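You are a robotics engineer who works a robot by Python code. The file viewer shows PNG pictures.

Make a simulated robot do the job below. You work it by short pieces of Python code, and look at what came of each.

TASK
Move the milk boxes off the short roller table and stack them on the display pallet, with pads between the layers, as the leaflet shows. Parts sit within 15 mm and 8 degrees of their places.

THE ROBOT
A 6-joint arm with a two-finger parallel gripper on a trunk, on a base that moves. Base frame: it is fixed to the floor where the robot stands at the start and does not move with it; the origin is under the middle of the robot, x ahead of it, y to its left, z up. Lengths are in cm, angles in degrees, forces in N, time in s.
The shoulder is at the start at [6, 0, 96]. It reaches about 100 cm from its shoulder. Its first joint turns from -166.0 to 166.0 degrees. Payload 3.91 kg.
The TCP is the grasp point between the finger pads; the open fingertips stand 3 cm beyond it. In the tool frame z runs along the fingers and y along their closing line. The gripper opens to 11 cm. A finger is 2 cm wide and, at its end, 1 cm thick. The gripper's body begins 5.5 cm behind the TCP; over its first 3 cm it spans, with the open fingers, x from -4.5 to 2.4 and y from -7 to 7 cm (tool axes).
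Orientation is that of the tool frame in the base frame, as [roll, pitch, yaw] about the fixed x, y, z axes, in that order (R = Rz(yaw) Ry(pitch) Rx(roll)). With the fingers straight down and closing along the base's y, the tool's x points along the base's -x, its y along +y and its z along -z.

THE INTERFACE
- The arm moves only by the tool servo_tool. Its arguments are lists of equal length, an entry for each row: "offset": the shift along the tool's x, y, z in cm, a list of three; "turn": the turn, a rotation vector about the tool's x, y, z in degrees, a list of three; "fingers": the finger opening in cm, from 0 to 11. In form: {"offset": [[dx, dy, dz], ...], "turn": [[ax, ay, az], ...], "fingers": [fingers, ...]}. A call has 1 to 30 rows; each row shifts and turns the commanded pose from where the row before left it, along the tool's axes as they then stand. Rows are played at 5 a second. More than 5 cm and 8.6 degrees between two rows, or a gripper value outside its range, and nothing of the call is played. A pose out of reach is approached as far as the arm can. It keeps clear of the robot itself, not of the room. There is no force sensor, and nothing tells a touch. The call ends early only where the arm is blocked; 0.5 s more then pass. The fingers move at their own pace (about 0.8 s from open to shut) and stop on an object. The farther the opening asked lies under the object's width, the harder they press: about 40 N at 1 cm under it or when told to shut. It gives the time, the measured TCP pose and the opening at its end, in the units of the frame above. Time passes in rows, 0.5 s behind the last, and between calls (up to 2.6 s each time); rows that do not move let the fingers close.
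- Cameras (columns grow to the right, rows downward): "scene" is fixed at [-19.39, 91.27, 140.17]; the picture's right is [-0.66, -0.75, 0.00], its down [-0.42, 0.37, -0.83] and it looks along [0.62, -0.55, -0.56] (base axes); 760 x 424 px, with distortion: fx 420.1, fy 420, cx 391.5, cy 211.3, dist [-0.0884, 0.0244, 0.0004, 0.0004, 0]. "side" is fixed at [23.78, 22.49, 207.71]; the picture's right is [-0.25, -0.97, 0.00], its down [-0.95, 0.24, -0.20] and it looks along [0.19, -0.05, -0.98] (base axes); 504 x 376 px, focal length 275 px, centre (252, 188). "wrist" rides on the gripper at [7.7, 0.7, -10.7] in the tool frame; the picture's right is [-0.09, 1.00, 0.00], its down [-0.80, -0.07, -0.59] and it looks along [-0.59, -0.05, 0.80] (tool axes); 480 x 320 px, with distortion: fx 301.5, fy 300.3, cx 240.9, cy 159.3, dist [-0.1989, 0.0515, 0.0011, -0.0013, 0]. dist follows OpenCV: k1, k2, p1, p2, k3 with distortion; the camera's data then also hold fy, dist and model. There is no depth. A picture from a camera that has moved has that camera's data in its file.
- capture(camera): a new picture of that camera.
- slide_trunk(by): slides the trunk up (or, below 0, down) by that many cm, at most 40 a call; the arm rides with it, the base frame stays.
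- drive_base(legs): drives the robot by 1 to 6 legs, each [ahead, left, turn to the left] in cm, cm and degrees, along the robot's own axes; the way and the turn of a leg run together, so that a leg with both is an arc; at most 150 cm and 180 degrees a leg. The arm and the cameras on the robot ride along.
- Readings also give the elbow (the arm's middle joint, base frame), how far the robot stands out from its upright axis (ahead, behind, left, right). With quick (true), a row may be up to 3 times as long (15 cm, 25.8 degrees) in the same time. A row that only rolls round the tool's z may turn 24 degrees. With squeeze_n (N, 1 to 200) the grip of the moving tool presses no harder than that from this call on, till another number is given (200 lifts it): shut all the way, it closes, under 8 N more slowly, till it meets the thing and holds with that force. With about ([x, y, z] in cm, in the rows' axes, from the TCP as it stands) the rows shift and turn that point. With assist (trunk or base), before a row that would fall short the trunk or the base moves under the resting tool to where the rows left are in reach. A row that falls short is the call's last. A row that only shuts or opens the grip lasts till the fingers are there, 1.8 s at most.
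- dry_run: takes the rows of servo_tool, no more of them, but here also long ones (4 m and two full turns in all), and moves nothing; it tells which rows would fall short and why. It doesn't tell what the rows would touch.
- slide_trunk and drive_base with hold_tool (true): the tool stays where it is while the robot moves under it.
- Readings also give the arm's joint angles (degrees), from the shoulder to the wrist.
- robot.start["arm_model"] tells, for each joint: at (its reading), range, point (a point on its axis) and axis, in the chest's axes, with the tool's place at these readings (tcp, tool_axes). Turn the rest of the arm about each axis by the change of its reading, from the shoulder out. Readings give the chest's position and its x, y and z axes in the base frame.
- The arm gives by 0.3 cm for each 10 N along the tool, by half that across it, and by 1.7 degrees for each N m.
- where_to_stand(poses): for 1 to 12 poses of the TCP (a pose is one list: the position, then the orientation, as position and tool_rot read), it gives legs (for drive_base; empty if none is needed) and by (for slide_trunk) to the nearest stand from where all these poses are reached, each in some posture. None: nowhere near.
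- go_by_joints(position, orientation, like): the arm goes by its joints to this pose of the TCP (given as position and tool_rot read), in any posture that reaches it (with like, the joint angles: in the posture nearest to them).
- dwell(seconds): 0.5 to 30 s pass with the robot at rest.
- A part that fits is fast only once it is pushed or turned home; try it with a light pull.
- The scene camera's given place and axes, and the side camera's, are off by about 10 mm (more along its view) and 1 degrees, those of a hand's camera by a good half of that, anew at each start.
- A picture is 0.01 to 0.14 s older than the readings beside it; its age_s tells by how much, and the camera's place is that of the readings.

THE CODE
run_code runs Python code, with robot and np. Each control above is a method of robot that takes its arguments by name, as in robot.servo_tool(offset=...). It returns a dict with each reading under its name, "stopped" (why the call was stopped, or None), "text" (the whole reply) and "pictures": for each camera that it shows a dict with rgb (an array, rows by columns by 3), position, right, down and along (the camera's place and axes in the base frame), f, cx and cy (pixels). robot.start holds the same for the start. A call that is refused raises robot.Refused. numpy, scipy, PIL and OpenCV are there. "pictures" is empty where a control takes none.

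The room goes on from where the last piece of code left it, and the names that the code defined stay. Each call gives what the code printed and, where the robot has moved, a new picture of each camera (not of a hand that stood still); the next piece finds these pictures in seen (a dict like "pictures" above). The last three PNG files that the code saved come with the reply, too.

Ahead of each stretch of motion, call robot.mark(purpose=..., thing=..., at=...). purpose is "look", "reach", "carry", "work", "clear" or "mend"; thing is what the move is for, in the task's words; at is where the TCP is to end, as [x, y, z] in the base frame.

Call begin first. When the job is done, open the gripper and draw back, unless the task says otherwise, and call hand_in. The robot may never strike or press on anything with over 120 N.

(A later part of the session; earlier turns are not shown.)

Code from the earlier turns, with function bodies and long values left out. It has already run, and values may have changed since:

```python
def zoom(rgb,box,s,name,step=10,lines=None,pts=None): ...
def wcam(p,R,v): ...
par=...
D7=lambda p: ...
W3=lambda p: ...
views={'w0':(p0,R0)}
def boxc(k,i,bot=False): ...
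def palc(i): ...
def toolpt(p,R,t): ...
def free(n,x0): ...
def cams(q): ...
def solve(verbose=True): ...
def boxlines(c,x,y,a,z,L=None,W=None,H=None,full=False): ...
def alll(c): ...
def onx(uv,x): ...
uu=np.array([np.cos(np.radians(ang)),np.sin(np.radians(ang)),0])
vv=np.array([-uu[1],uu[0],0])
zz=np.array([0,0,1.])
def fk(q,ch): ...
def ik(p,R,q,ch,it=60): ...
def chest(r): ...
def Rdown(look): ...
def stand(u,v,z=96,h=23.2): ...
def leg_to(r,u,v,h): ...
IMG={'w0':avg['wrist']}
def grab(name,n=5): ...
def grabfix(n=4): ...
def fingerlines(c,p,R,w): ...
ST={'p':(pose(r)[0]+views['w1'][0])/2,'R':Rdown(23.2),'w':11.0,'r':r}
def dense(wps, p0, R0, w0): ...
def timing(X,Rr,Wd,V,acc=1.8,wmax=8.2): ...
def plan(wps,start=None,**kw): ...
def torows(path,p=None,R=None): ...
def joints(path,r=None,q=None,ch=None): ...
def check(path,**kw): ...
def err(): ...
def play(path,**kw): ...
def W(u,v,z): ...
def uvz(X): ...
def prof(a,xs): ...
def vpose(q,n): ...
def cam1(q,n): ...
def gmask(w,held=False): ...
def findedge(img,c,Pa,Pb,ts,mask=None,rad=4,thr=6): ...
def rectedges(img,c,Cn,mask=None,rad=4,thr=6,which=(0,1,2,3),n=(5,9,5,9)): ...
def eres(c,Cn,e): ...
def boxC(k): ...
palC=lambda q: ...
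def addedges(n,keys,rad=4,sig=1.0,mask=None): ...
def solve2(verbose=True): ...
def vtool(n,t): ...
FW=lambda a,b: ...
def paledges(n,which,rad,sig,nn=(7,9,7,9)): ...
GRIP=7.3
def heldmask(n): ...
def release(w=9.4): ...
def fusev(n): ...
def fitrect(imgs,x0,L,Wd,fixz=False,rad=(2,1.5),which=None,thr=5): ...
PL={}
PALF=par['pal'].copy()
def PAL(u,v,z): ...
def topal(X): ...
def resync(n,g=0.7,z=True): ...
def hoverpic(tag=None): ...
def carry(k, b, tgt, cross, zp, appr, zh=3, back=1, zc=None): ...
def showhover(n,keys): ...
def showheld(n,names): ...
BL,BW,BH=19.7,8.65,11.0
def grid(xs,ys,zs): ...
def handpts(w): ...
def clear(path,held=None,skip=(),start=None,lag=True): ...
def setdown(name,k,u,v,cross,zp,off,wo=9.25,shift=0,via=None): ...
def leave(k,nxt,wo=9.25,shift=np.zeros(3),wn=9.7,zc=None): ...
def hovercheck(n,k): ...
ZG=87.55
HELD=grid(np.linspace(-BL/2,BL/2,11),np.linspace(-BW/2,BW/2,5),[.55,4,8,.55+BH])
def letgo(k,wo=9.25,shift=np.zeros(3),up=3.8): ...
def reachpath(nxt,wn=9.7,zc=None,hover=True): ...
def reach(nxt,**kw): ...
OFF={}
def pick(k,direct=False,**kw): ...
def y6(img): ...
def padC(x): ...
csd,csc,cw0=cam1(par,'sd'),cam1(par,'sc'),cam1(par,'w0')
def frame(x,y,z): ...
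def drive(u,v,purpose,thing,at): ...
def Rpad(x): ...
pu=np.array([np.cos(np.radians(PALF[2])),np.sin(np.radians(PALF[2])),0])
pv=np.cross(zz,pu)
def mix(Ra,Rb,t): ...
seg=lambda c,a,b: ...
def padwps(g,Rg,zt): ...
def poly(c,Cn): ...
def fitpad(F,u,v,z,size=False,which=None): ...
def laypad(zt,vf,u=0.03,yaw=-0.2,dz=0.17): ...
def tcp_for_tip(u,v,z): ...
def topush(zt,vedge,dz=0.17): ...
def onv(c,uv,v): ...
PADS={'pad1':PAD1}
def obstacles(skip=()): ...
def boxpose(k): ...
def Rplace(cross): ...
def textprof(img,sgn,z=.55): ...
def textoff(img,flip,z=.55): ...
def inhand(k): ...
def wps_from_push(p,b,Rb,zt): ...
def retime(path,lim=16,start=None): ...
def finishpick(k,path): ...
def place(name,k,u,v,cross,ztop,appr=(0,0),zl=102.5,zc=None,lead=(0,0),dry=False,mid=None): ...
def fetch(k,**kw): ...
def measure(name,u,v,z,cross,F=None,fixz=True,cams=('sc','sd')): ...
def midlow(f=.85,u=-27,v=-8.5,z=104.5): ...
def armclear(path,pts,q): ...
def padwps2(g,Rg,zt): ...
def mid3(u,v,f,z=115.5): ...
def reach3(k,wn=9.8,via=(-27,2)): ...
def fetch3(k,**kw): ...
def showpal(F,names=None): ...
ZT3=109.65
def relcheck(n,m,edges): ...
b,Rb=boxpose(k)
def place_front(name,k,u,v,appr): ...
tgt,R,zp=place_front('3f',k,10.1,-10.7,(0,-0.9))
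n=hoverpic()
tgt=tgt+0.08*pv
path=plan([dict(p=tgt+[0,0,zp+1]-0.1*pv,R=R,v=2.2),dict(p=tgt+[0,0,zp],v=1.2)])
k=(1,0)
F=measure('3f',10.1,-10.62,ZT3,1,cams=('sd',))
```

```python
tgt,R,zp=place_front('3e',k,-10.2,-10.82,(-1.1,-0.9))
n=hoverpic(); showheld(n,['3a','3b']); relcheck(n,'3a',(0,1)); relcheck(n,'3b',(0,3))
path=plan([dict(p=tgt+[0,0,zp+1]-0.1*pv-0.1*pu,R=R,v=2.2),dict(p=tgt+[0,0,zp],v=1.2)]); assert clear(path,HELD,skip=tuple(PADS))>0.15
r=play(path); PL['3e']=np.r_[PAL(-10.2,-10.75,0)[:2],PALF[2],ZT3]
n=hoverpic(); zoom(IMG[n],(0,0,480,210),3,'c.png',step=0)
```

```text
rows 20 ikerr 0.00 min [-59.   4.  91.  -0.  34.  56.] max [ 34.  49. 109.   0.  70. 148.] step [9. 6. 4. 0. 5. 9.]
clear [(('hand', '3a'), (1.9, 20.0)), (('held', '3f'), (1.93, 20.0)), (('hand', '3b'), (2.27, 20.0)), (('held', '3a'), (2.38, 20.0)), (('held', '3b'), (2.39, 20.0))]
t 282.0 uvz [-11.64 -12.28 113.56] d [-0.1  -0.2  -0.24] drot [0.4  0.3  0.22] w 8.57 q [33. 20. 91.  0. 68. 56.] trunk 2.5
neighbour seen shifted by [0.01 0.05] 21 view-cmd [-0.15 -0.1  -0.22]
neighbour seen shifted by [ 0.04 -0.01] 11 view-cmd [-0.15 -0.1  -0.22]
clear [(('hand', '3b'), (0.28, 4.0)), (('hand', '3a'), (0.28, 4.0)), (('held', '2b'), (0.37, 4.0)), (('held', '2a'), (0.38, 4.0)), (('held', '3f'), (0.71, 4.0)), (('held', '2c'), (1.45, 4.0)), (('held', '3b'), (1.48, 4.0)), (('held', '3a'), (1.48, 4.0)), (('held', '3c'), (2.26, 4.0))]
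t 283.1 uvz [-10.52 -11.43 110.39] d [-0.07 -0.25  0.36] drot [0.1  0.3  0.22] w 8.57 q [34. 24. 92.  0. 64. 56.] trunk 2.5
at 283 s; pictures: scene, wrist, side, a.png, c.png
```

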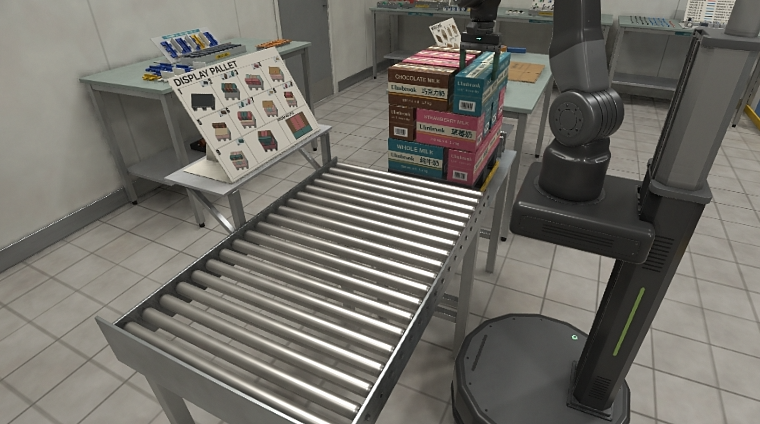

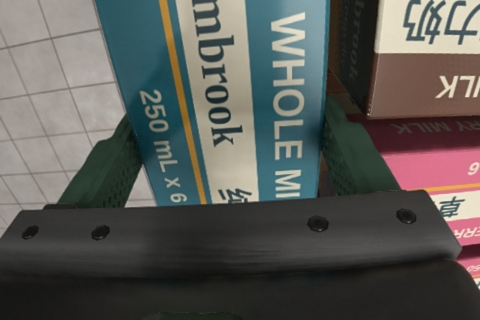

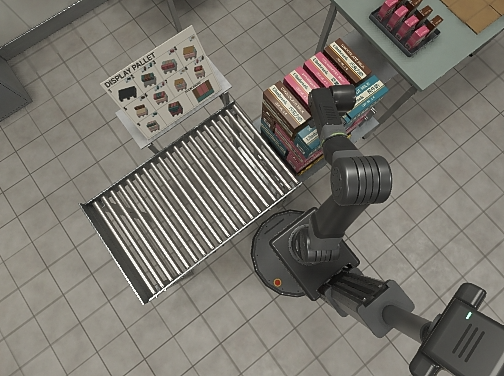

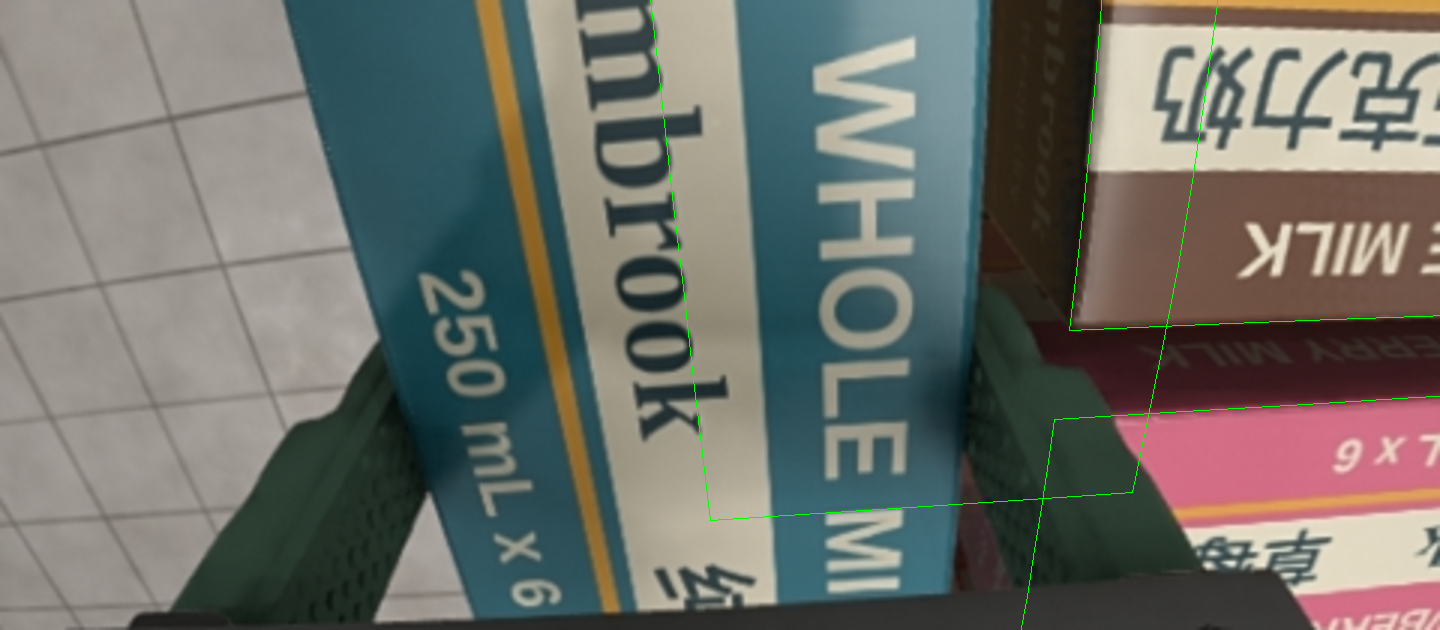

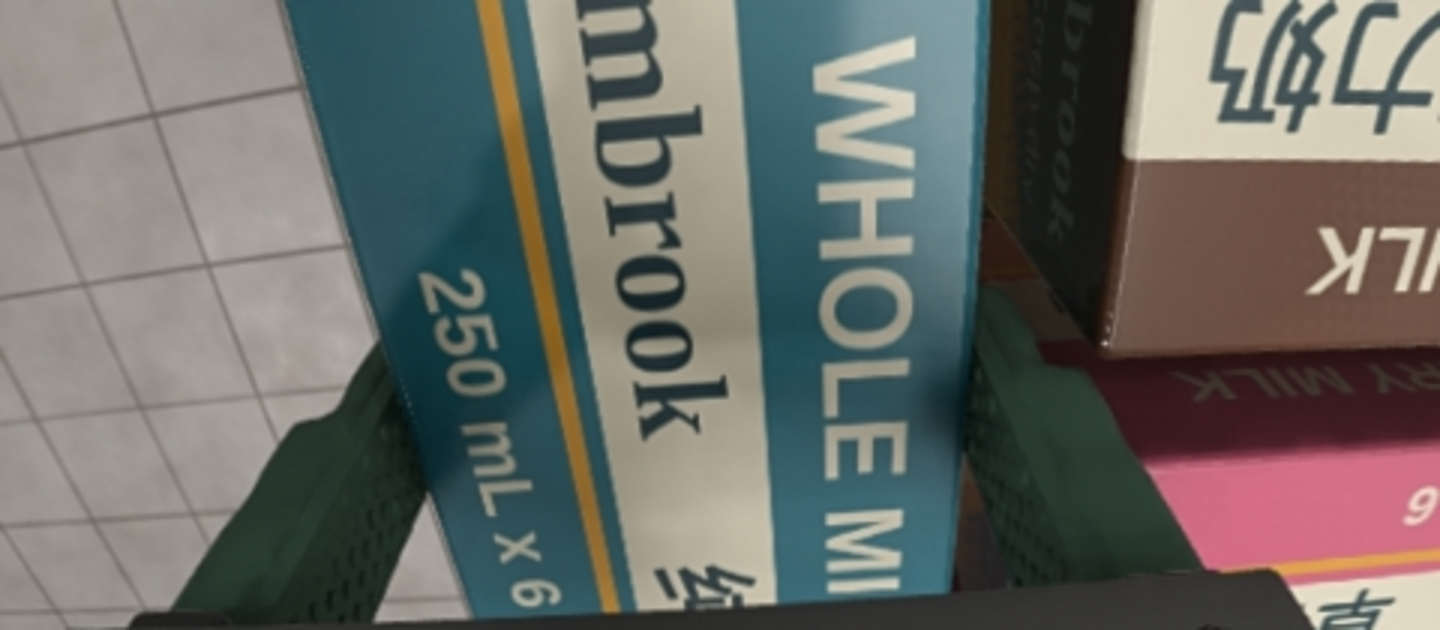

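```python
c=wcam(np.zeros(3),np.eye(3),par['wr'])
def ontool(uv,z):
    d=c.ray(uv); return (c.pos+d*((z-c.pos[2])/d[:,2])[:,None]).round(2)
for z in(.55,.7): print(z,ontool([W3((990,20)),W3((975,330)),W3((1137,20)),W3((1103,345)),W3((287,0))],z).tolist())
print(topal(views[n][0]).round(2))
```

```text
0.55 [[5.65, 4.24, 0.55], [1.43, 4.24, 0.55], [5.64, 6.09, 0.55], [1.08, 6.18, 0.55], [6.77, -4.18, 0.55]]
0.7 [[5.63, 4.28, 0.7], [1.35, 4.28, 0.7], [5.62, 6.16, 0.7], [0.99, 6.24, 0.7], [6.76, -4.25, 0.7]]
[-10.59 -11.01]
at 283 s; pictures: none, as the robot has not moved
```

```python
p=ST['p'].copy(); sh=0.4*pv+0.1*pu
robot.mark(purpose='carry',thing='whole milk box',at=(p+sh).tolist())
play([(p+0.55*zz+0.15*sh,R,GRIP),(p+0.55*zz+sh,R,GRIP),(p+sh+0.05*zz,R,GRIP)])
n=hoverpic(); zoom(IMG[n],(0,0,480,210),3,'c.png',step=0)
p=ST['p'].copy(); e=PAL(-36,-10,124)
first=[(p,R,9.05)]
path=first+plan([dict(p=p+[0,0,4],v=3),dict(p=p+[0,0,10]-2*pu,b=4),dict(p=e,w=11)],start=first[0]); assert check(path); clear(path[1:],start=first[0],skip=('3e',))
robot.mark(purpose='clear',thing='whole milk box',at=e.tolist())
r=play(path)
F=grabfix(6)
nom={'3a':(-15.45,4.35),'3b':(-5.15,4.35),'3c':(5.15,4.35),'3d':(15.45,4.35),'3e':(-9.9,-10),'3f':(9.9,-10),'1a':(-15.45,4.35),'1b':(-5.15,4.35),'1c':(5.15,4.35),'1d':(15.45,4.35),'1e':(-9.9,-10),'1f':(9.9,-10),'2a':(-15.45,-4.35),'2b':(-5.15,-4.35),'2c':(5.15,-4.35),'2d':(15.45,-4.35),'2e':(-9.9,10),'2f':(9.9,10)}
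for m in 'abcdef': measure('3'+m,*topal(PL['3'+m]),ZT3,m in 'ef',F,fixz=False)
print({m:round(float(np.linalg.norm(topal(PL[m])-nom[m])),2) for m in sorted(nom)})
ls=lambda c:sum([boxlines(c,*PL[m],L=BL,W=BW,full=True) for m in ['1a','1e','2e','2a']],[])+boxlines(c,*PALF[:3],PALF[5],39.5,29.9)
zoom(F['scene'],(370,35,540,205),7,'a.png',step=0,lines=ls(csc)); showpal(F,['3'+m for m in 'abcdef'])
```

```text
t 283.9 uvz [-10.35 -10.78 110.39] d [-0.   -0.    0.31] drot [0.1  0.3  0.12] w 8.57 q [34. 25. 91.  0. 64. 56.] trunk 2.5
rows 11 ikerr 0.00 min [-4.  3. 86.  0. 64. 56.] max [34. 25. 93.  0. 84. 94.] step [7. 4. 3. 0. 5. 7.]
clear [(('hand', '3a'), (-0.09, 0.0)), (('hand', '3b'), (-0.06, 1.4))]
t 287.5 uvz [-36.06 -10.6  123.81] d [-0.09 -0.07 -0.19] drot [-0.   -0.    0.12] w 10.9 q [-4.  3. 93.  0. 84. 94.] trunk 2.5
3a uv [-15.65   4.86] yaw -0.1 z 109.7 [('sc', 36, 0.1), ('sd', 32, 0.11)]
3b uv [-5.23  4.83] yaw 0.2 z 109.78 [('sc', 40, 0.1), ('sd', 40, 0.09)]
3c uv [5.09 4.92] yaw 0.0 z 109.86 [('sc', 40, 0.06), ('sd', 40, 0.11)]
3d uv [15.72  5.07] yaw 0.4 z 109.39 [('sc', 40, 0.4), ('sd', 33, 0.13)]
3e uv [-10.11 -10.44] yaw -0.2 z 109.71 [('sc', 40, 0.1), ('sd', 40, 0.2)]
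3f uv [  9.79 -10.53] yaw 0.1 z 109.89 [('sc', 38, 0.16), ('sd', 40, 0.17)]
{'1a': 0.45, '1b': 0.62, '1c': 0.86, '1d': 0.39, '1e': 0.8, '1f': 0.43, '2a': 0.47, '2b': 0.26, '2c': 0.34, '2d': 0.3, '2e': 0.43, '2f': 0.16, '3a': 0.55, '3b': 0.49, '3c': 0.57, '3d': 0.77, '3e': 0.49, '3f': 0.54}
at 288 s; pictures: scene, wrist, side, c.png, a.png, b.png
```

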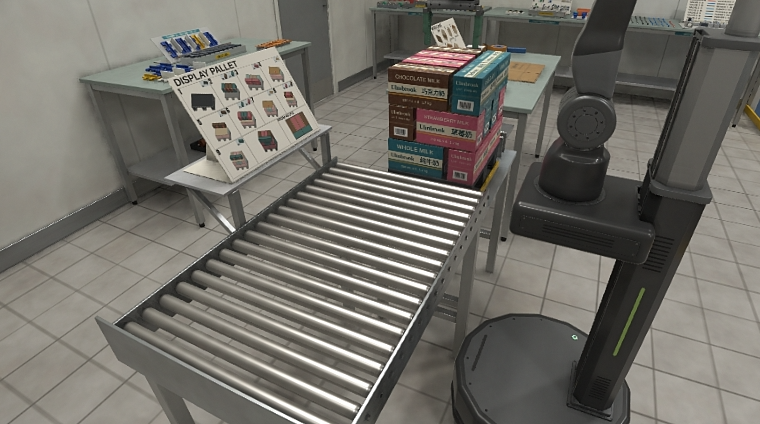

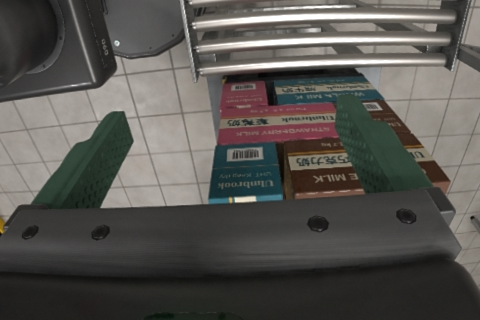

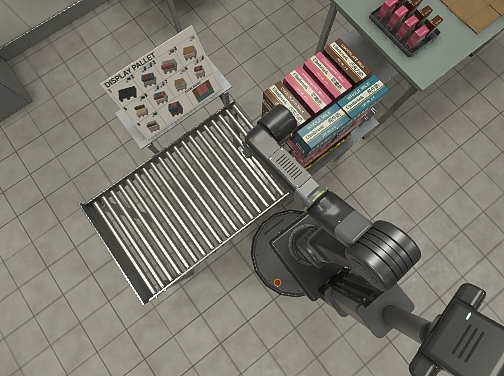

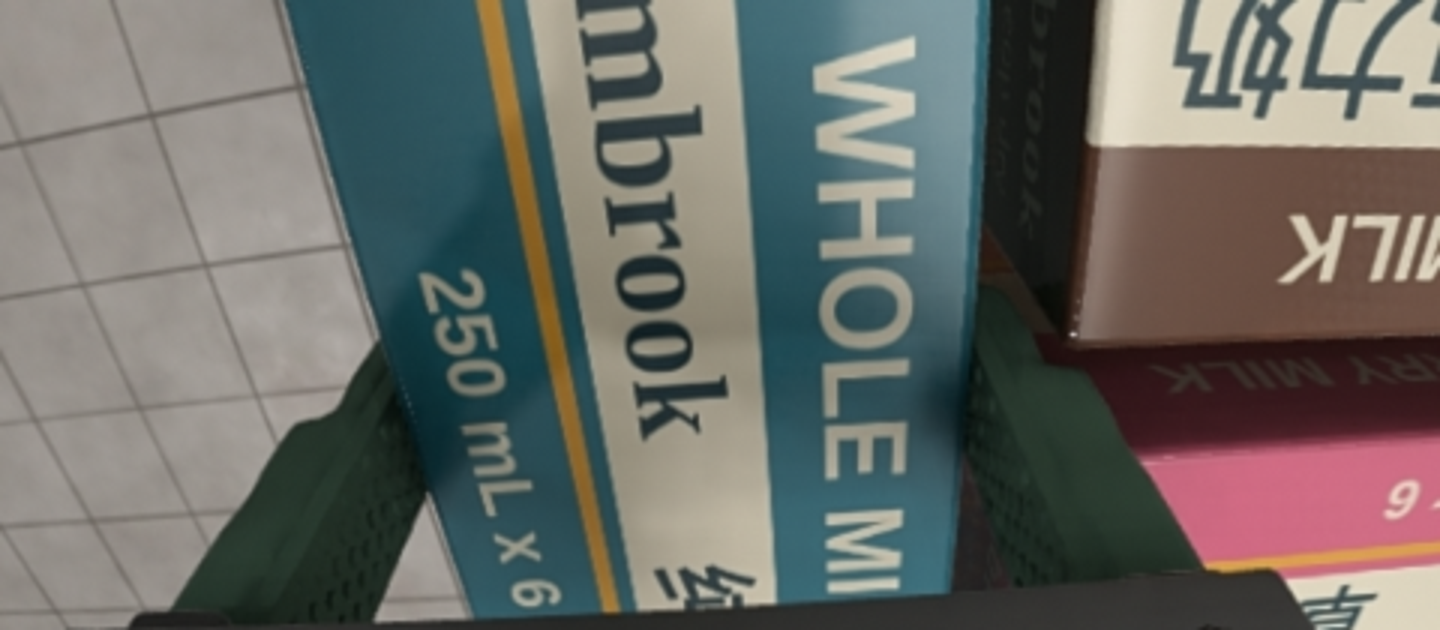

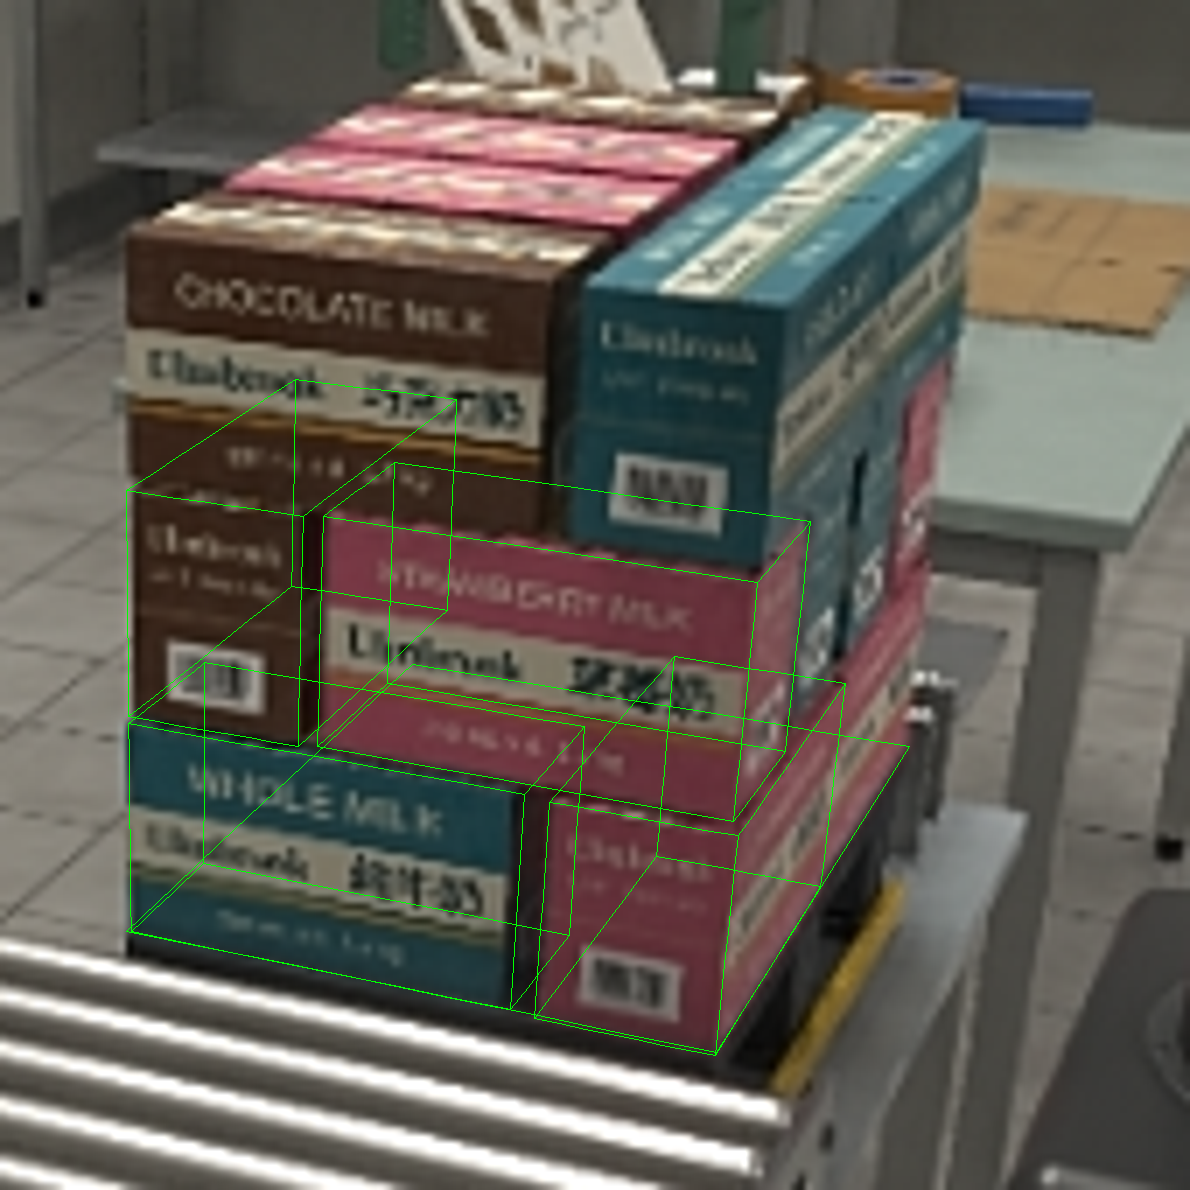

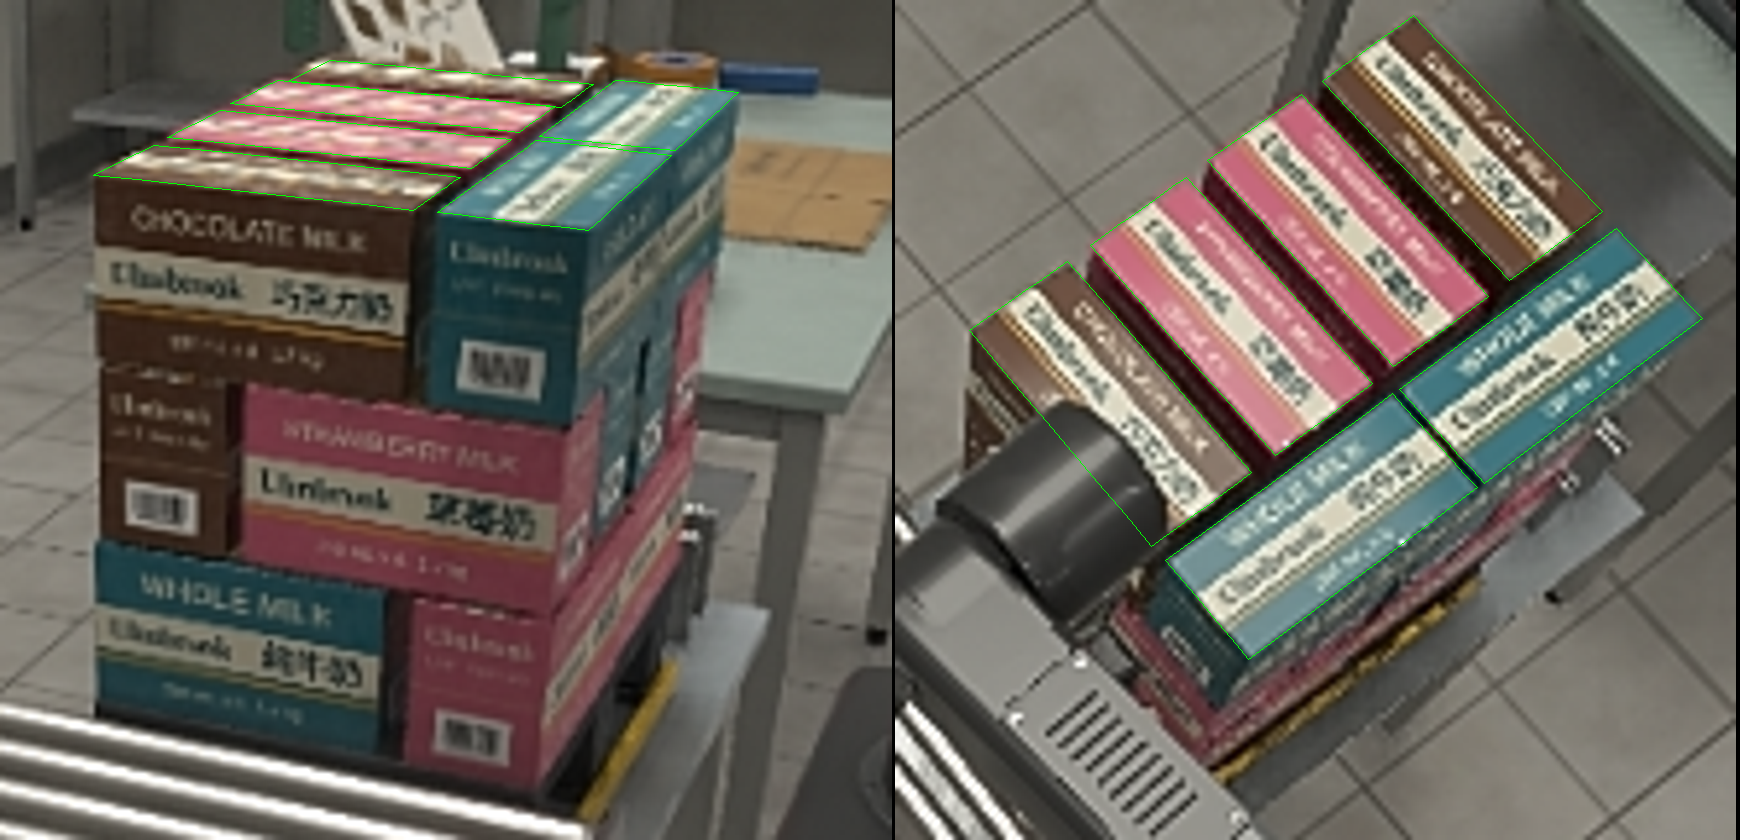

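Request:
hand_in()

```text
Handed in.
```

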